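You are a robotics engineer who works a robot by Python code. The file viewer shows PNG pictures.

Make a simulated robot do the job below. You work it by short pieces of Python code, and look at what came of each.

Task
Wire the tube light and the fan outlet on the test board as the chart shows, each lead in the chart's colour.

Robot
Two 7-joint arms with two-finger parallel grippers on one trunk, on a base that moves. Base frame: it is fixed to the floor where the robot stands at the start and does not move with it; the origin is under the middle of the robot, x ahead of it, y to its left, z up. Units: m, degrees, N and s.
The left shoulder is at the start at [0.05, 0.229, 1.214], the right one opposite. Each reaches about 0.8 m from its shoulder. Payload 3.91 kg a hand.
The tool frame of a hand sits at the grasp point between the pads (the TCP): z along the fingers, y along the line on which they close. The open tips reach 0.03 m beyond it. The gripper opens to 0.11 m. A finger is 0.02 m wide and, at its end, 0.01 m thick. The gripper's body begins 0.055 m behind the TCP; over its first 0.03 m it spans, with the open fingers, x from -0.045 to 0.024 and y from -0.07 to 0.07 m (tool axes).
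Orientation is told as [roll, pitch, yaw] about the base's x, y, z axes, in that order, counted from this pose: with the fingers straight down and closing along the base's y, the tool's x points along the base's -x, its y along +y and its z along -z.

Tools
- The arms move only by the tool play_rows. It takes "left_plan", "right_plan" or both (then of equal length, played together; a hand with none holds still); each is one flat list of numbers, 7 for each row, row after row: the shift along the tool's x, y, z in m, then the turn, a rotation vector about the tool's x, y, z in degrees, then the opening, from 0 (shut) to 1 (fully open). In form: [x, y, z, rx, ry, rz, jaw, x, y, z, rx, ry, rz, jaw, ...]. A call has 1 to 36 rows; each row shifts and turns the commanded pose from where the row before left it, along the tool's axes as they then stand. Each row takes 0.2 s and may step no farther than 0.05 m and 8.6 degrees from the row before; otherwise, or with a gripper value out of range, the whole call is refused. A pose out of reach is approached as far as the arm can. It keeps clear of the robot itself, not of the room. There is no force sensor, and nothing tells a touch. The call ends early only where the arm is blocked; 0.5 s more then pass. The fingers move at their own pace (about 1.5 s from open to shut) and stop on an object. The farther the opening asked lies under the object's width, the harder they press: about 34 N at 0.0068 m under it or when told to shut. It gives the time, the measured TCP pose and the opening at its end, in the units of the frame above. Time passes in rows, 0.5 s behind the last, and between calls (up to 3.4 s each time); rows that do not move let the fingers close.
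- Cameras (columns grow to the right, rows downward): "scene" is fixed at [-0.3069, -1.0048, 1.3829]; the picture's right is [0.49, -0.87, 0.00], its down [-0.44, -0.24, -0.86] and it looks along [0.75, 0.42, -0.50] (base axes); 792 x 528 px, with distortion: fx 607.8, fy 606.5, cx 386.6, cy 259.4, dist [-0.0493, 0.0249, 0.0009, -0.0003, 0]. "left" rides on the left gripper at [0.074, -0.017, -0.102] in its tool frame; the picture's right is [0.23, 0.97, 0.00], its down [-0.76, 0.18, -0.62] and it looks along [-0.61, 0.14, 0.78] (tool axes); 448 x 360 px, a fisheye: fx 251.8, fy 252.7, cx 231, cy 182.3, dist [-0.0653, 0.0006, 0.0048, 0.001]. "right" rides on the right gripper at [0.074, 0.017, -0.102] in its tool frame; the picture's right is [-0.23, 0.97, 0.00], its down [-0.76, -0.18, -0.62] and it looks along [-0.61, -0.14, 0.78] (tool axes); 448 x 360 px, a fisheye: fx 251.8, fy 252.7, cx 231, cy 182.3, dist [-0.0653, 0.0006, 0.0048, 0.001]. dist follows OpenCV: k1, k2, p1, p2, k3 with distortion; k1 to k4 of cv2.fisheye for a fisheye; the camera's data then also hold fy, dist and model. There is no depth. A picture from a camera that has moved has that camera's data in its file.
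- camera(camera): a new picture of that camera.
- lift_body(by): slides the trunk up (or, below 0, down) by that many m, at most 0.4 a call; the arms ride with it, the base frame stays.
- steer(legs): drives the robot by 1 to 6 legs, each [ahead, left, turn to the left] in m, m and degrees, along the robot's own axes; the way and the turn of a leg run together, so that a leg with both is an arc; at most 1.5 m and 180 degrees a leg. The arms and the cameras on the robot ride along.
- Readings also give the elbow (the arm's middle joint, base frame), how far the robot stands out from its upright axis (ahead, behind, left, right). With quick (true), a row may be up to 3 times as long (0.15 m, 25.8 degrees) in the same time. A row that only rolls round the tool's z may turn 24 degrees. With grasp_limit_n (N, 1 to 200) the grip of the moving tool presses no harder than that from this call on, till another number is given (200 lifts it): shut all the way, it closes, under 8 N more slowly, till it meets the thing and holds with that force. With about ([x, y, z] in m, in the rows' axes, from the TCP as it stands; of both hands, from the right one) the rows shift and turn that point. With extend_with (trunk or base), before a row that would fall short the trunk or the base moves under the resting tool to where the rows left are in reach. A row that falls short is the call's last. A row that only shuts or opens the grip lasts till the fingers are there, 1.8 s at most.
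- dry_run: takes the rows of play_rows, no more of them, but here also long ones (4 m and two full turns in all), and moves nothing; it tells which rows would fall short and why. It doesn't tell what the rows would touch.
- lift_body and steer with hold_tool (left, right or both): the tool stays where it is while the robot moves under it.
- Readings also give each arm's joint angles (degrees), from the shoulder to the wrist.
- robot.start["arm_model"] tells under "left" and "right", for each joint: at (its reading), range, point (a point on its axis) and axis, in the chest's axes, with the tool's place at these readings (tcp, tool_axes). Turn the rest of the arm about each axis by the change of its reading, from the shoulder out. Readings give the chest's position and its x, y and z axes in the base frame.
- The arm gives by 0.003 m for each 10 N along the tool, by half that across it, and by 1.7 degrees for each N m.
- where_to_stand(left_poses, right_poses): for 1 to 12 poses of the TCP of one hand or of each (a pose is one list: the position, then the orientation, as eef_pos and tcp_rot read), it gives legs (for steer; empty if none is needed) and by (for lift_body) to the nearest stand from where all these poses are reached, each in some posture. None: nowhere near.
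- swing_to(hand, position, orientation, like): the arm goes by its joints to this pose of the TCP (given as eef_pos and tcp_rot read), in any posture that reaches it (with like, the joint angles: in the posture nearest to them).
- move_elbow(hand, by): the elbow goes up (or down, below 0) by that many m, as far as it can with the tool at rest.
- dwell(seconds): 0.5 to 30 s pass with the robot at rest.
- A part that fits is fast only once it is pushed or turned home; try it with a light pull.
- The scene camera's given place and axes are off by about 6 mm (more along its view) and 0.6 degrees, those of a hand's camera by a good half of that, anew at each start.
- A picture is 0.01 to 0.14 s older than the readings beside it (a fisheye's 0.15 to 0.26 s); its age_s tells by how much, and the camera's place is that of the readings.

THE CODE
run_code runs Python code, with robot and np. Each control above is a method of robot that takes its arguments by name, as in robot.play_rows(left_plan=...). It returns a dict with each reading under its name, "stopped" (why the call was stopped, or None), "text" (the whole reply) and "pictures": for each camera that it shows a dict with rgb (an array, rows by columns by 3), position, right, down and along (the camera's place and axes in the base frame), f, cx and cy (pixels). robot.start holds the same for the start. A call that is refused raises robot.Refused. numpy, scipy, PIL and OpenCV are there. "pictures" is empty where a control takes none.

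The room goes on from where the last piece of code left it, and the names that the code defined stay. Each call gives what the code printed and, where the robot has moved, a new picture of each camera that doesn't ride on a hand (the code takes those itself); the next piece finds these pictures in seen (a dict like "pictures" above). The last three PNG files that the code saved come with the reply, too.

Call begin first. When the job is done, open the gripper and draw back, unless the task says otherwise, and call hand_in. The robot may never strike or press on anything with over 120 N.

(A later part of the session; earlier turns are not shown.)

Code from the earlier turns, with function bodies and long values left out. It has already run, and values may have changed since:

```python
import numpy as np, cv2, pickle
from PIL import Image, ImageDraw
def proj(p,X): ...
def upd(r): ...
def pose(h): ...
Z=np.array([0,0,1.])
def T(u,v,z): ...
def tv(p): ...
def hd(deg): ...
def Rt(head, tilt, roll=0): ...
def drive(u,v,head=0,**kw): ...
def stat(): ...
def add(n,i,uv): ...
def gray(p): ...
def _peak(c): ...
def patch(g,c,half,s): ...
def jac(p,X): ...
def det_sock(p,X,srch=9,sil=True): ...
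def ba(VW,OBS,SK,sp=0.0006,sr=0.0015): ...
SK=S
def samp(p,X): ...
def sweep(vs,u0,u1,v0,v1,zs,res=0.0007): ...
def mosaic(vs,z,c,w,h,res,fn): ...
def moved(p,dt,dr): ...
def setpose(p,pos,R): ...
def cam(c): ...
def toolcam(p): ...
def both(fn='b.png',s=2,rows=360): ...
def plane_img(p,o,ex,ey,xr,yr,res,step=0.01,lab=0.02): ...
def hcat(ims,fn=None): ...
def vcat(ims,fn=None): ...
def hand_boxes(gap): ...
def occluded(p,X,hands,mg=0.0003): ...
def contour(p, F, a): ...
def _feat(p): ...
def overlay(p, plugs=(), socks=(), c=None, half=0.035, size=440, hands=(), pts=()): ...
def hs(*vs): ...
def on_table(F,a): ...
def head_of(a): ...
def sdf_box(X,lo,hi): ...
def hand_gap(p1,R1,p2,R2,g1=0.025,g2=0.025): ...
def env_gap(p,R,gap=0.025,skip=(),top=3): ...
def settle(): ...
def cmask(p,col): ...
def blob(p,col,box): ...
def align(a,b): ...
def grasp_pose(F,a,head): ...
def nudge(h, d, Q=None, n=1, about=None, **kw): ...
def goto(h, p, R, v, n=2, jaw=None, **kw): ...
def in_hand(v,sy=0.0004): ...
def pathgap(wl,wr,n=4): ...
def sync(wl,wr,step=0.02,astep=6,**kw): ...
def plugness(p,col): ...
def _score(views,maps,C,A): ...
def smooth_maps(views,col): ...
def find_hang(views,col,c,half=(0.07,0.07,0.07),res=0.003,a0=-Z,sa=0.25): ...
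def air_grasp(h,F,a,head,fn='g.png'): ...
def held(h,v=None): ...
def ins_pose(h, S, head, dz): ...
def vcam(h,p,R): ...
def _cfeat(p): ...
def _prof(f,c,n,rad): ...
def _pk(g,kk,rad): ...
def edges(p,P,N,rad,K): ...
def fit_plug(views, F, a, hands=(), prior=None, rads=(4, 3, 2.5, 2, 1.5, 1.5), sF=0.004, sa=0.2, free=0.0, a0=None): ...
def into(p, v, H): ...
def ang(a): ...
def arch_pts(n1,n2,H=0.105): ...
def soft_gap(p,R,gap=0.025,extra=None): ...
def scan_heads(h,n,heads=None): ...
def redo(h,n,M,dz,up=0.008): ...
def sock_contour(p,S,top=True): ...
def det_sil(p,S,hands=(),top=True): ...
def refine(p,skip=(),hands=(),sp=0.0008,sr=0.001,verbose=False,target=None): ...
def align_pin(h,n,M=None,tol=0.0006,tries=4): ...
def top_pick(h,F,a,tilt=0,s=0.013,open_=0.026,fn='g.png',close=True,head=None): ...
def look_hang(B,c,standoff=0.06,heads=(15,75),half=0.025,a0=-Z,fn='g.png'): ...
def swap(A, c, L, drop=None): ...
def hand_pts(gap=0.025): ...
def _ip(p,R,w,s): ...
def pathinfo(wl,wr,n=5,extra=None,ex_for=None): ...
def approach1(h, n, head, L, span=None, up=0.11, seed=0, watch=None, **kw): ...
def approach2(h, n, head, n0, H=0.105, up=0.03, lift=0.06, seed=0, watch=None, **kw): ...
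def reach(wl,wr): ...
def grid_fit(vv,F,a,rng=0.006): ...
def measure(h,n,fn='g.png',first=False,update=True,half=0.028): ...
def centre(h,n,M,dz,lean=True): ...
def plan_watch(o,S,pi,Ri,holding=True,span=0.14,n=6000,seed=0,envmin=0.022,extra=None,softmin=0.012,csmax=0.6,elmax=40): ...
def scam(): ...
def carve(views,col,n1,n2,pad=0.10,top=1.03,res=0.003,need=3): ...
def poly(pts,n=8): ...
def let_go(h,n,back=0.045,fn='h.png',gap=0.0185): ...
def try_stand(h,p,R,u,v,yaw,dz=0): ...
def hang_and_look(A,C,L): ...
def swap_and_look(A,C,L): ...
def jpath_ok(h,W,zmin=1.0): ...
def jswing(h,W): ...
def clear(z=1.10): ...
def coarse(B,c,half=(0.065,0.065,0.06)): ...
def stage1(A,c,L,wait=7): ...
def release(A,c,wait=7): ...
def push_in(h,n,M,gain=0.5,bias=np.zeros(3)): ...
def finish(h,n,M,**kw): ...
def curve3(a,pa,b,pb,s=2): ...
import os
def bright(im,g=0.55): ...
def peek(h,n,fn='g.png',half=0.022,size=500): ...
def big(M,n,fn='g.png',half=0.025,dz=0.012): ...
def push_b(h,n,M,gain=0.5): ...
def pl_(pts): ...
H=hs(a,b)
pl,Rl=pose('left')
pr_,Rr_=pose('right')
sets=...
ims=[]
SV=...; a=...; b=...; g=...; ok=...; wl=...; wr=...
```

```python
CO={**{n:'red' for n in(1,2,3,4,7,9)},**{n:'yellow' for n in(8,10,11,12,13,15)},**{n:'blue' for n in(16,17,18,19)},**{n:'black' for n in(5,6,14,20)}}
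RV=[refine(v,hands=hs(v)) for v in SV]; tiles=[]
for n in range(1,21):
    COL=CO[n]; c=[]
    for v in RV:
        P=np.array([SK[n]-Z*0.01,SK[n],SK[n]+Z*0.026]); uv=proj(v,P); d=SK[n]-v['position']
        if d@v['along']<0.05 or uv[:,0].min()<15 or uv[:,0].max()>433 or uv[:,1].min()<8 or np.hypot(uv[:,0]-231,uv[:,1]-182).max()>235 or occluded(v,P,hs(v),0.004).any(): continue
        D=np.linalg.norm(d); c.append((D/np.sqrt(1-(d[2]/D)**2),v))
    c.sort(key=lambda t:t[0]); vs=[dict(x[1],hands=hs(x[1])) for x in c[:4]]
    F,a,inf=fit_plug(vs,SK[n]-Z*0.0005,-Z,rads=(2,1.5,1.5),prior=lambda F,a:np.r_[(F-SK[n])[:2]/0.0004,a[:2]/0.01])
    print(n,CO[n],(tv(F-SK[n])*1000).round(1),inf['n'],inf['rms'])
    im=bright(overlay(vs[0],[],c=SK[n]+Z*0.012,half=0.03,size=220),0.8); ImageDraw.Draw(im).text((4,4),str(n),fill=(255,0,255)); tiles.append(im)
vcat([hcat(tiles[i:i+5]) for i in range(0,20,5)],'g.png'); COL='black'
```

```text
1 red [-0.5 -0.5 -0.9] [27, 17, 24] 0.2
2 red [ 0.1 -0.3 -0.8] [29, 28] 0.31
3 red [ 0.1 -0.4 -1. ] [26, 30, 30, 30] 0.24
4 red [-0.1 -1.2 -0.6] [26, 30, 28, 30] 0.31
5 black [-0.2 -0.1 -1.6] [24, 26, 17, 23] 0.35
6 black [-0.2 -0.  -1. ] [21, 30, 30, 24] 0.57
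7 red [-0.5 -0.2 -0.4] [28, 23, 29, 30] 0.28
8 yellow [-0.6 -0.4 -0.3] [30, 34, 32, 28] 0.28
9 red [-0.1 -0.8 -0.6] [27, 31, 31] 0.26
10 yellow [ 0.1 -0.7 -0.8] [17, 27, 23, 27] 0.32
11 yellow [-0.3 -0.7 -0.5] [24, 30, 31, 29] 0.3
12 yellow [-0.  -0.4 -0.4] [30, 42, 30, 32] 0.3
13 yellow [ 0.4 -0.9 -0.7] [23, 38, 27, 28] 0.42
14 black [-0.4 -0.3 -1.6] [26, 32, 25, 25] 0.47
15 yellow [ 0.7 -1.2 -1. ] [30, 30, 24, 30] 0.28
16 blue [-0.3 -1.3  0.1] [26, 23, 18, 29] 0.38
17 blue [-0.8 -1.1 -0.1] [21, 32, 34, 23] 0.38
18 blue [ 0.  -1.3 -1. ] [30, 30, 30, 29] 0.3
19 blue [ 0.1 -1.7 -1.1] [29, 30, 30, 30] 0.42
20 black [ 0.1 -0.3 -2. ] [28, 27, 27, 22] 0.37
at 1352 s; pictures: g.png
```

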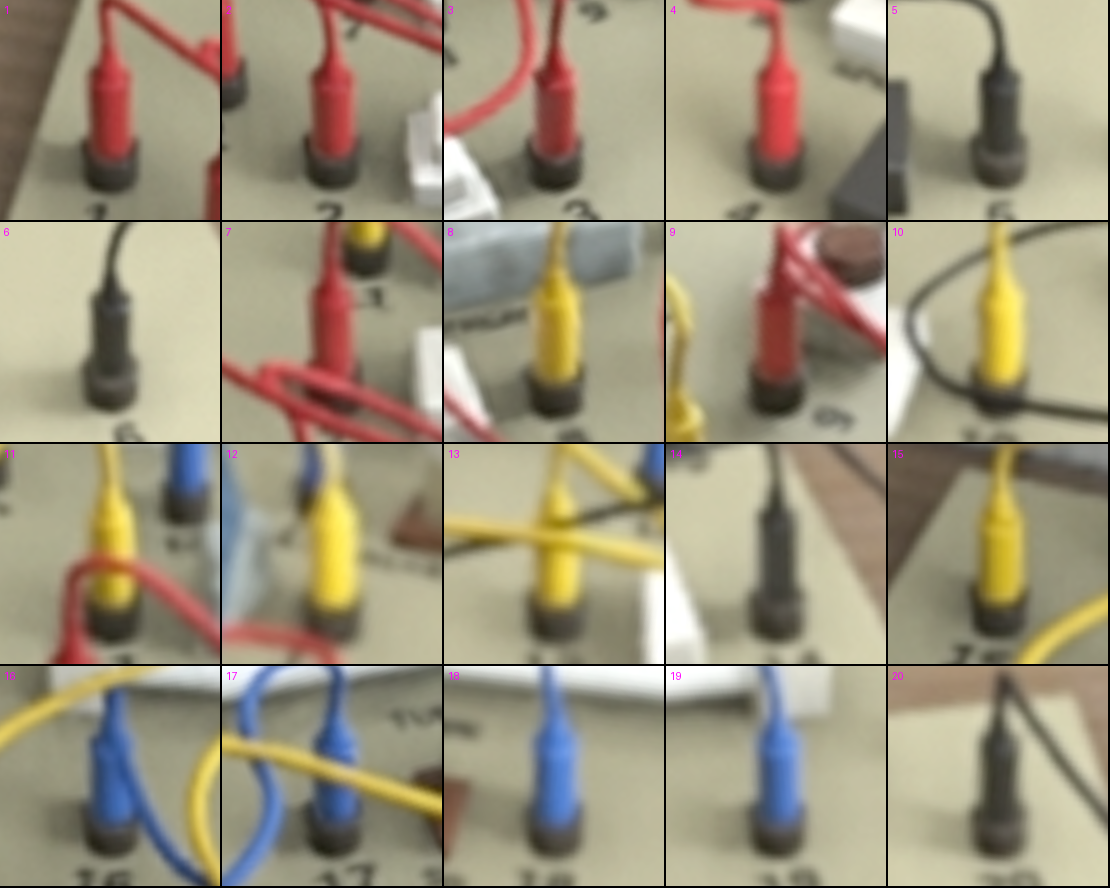

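```python
NV=[]
for wl,wr in [((T(0.66,-0.12,1.02),Rt(-30,32)),(T(0.62,-0.45,1.04),Rt(20,32))),((T(0.60,-0.05,1.05),Rt(-20,32)),(T(0.66,-0.33,1.02),Rt(45,32)))]:
    g=pathinfo([wl],[wr],5); ok=reach([wl],[wr]); print(g,ok)
    if not ok or g['hands']<0.03 or min(g['softL'],g['softR'])<0.04: break
    sync([wl],[wr],step=0.03); settle(); NV+=[refine(v,hands=hs(v)) for v in both(None)]
rows=[]
for n in (16,17,18):
    COL='blue'; vs=[]
    for v in NV:
        P=np.array([SK[n]-Z*0.01,SK[n],SK[n]+Z*0.026]); uv=proj(v,P)
        if uv[:,1].min()<8 or uv[:,0].min()<15 or uv[:,0].max()>433 or occluded(v,P,hs(v),0.004).any(): continue
        vs.append(dict(v,hands=hs(v)))
    F,a,inf=fit_plug(vs,SK[n]-Z*0.0005,-Z,rads=(2,1.5,1.5),prior=lambda F,a:np.r_[(F-SK[n])[:2]/0.0004,a[:2]/0.01]); print(n,(tv(F-SK[n])*1000).round(1),inf['n'],inf['rms'])
    rows.append(hcat([bright(overlay(v,[(SK[n]-Z*0.0006,-Z)],c=SK[n]+Z*0.012,half=0.026,size=300),0.8) for v in vs]))
vcat(rows,'g.png'); COL='black'
```

```text
{'hands': np.float64(0.166), 'span': np.float64(0.324), 'env': np.float64(0.114), 'softL': np.float64(0.072), 'softR': np.float64(0.111)} True
{'hands': np.float64(0.178), 'span': np.float64(0.311), 'env': np.float64(0.117), 'softL': np.float64(0.093), 'softR': np.float64(0.064)} True
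16 [ 0.1 -0.2 -1. ] [20, 11, 16, 19] 0.26
17 [-0.4 -1.1  0.1] [26, 34, 26, 30] 0.28
18 [-0.4 -1.3 -0.2] [30, 30, 24, 25] 0.26
at 1356 s; pictures: scene, g.png
```

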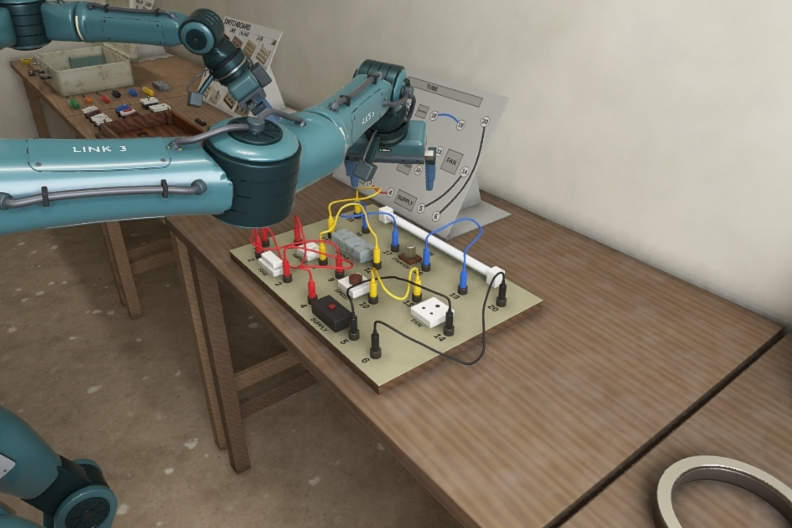

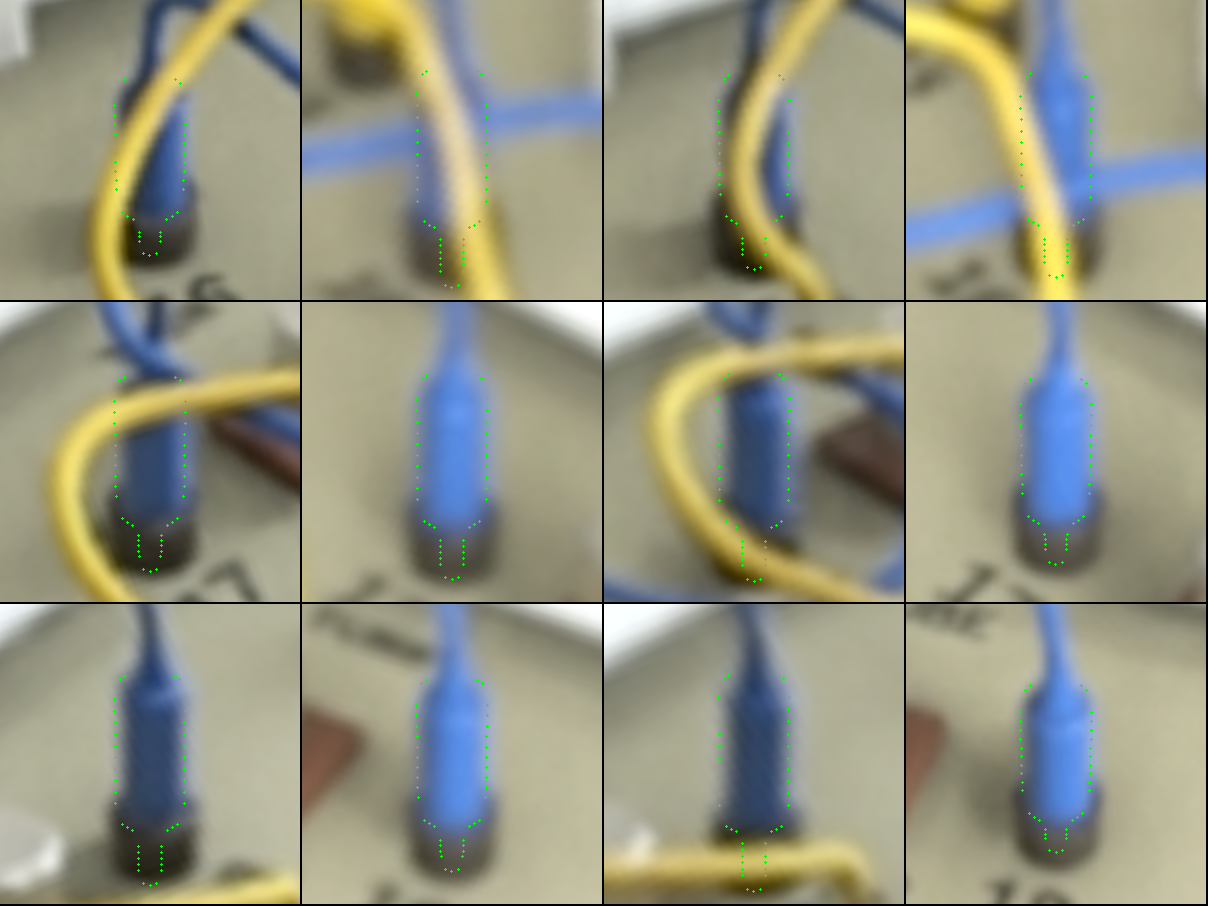

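```python
wl=[(T(0.50,-0.07,1.10),Rt(-20,35),1.0)]; wr=[(T(0.50,-0.45,1.10),Rt(20,35),1.0)]
print(pathinfo(wl,wr,5)); sync(wl,wr,step=0.03); drive(-0.22,-0.2,0); upd(robot.dwell(seconds=3)); stat()
sc=cam('scene'); Image.fromarray(sc['rgb'][50:410,215:560]).resize((1208,1260),Image.LANCZOS).save('g.png')
```

```text
{'hands': np.float64(0.195), 'span': np.float64(0.372), 'env': np.float64(0.132), 'softL': np.float64(0.147), 'softR': np.float64(0.089)}
STOPPED: stopped in leg 1: the robot was blocked (the scanner: something stands in the base's way); the commanded pose is now the measured one
left uvz [ 0.3641 -0.0253  1.1015] z [ 0.54 -0.2  -0.82] x [-0.77  0.28 -0.57] gap 0.1099 q [101.  58. -96. 114.  74. -64.  43.] elb [0.08 0.25 1.25]
right uvz [ 0.3648 -0.399   1.0995] z [ 0.55  0.2  -0.82] x [-0.77 -0.28 -0.58] gap 0.1094 q [ 83.  51. -74. 113.  67. -74.  42.] elb [ 0.1  -0.68  1.2 ]
base [-0.1563 -0.2245 -0.8   ] chest z 1.2151 out [0.567, 0.295, 0.543, 0.524] t 1366.4
at 1366 s; pictures: scene, g.png
```

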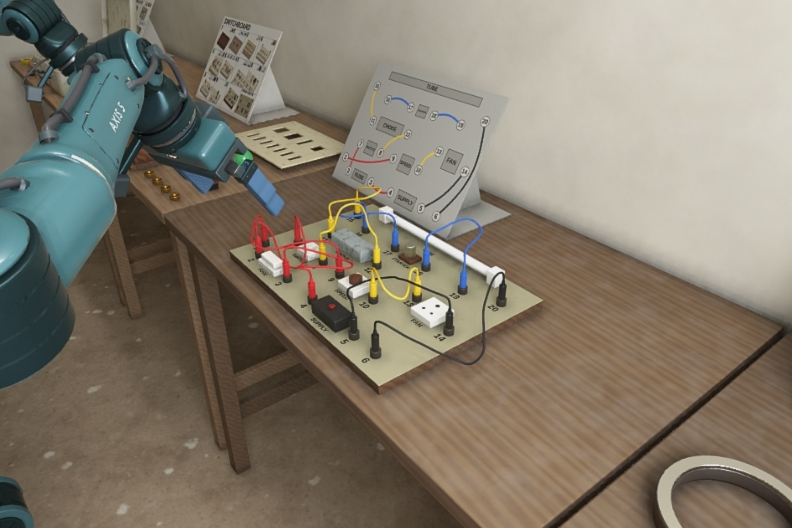

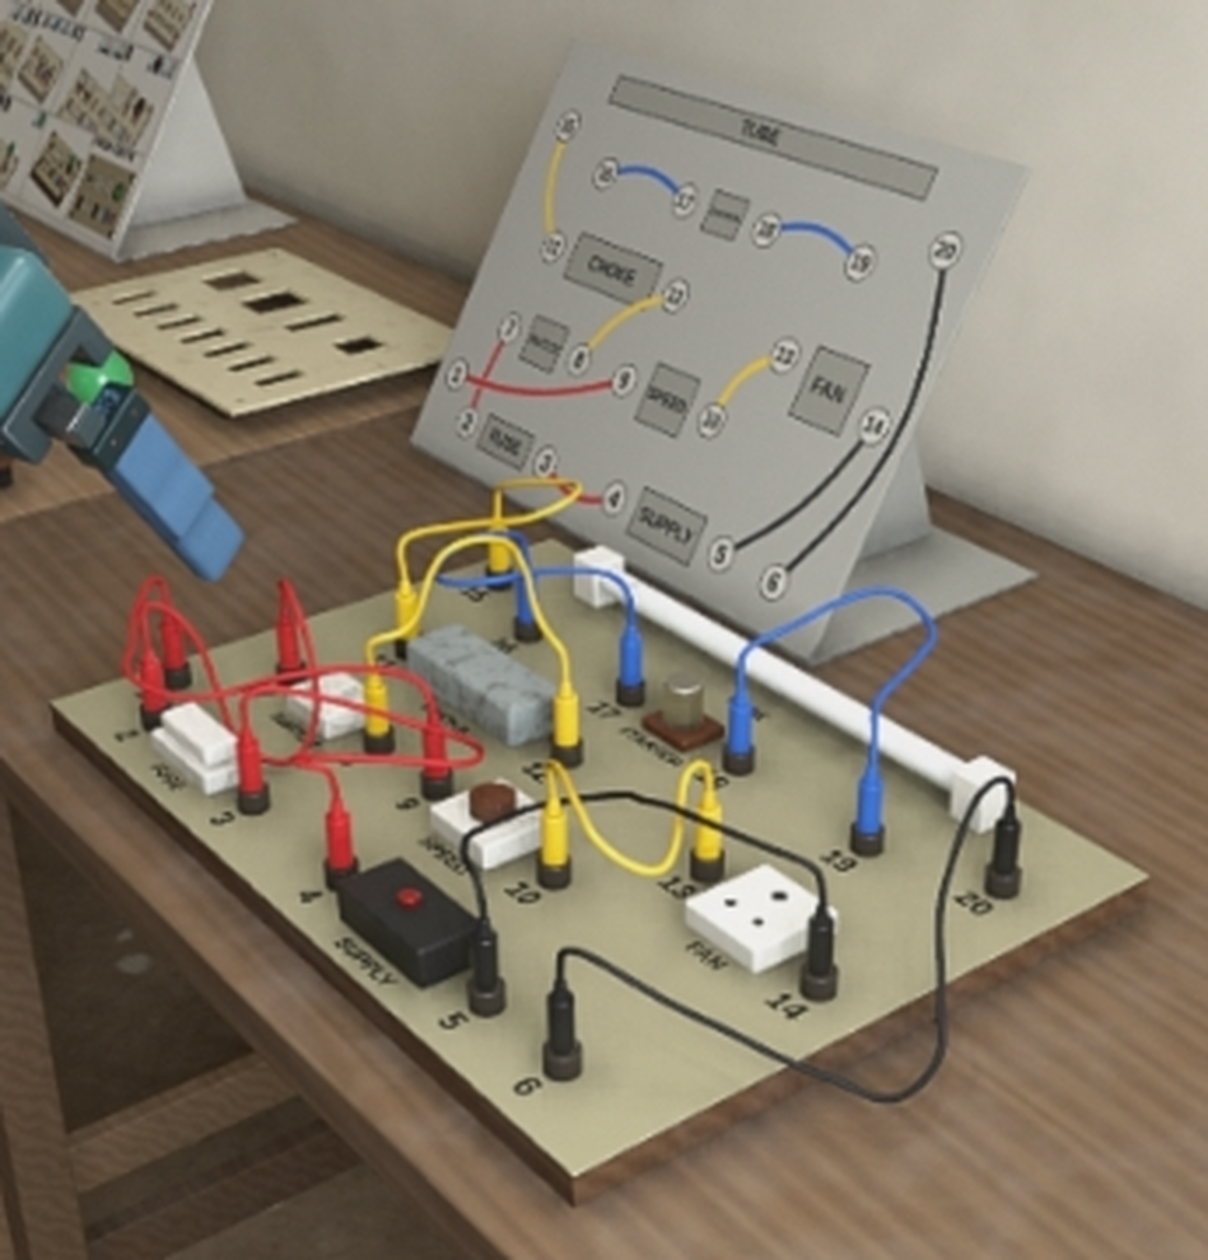

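Request:
hand_in()

```text
Handed in.
```

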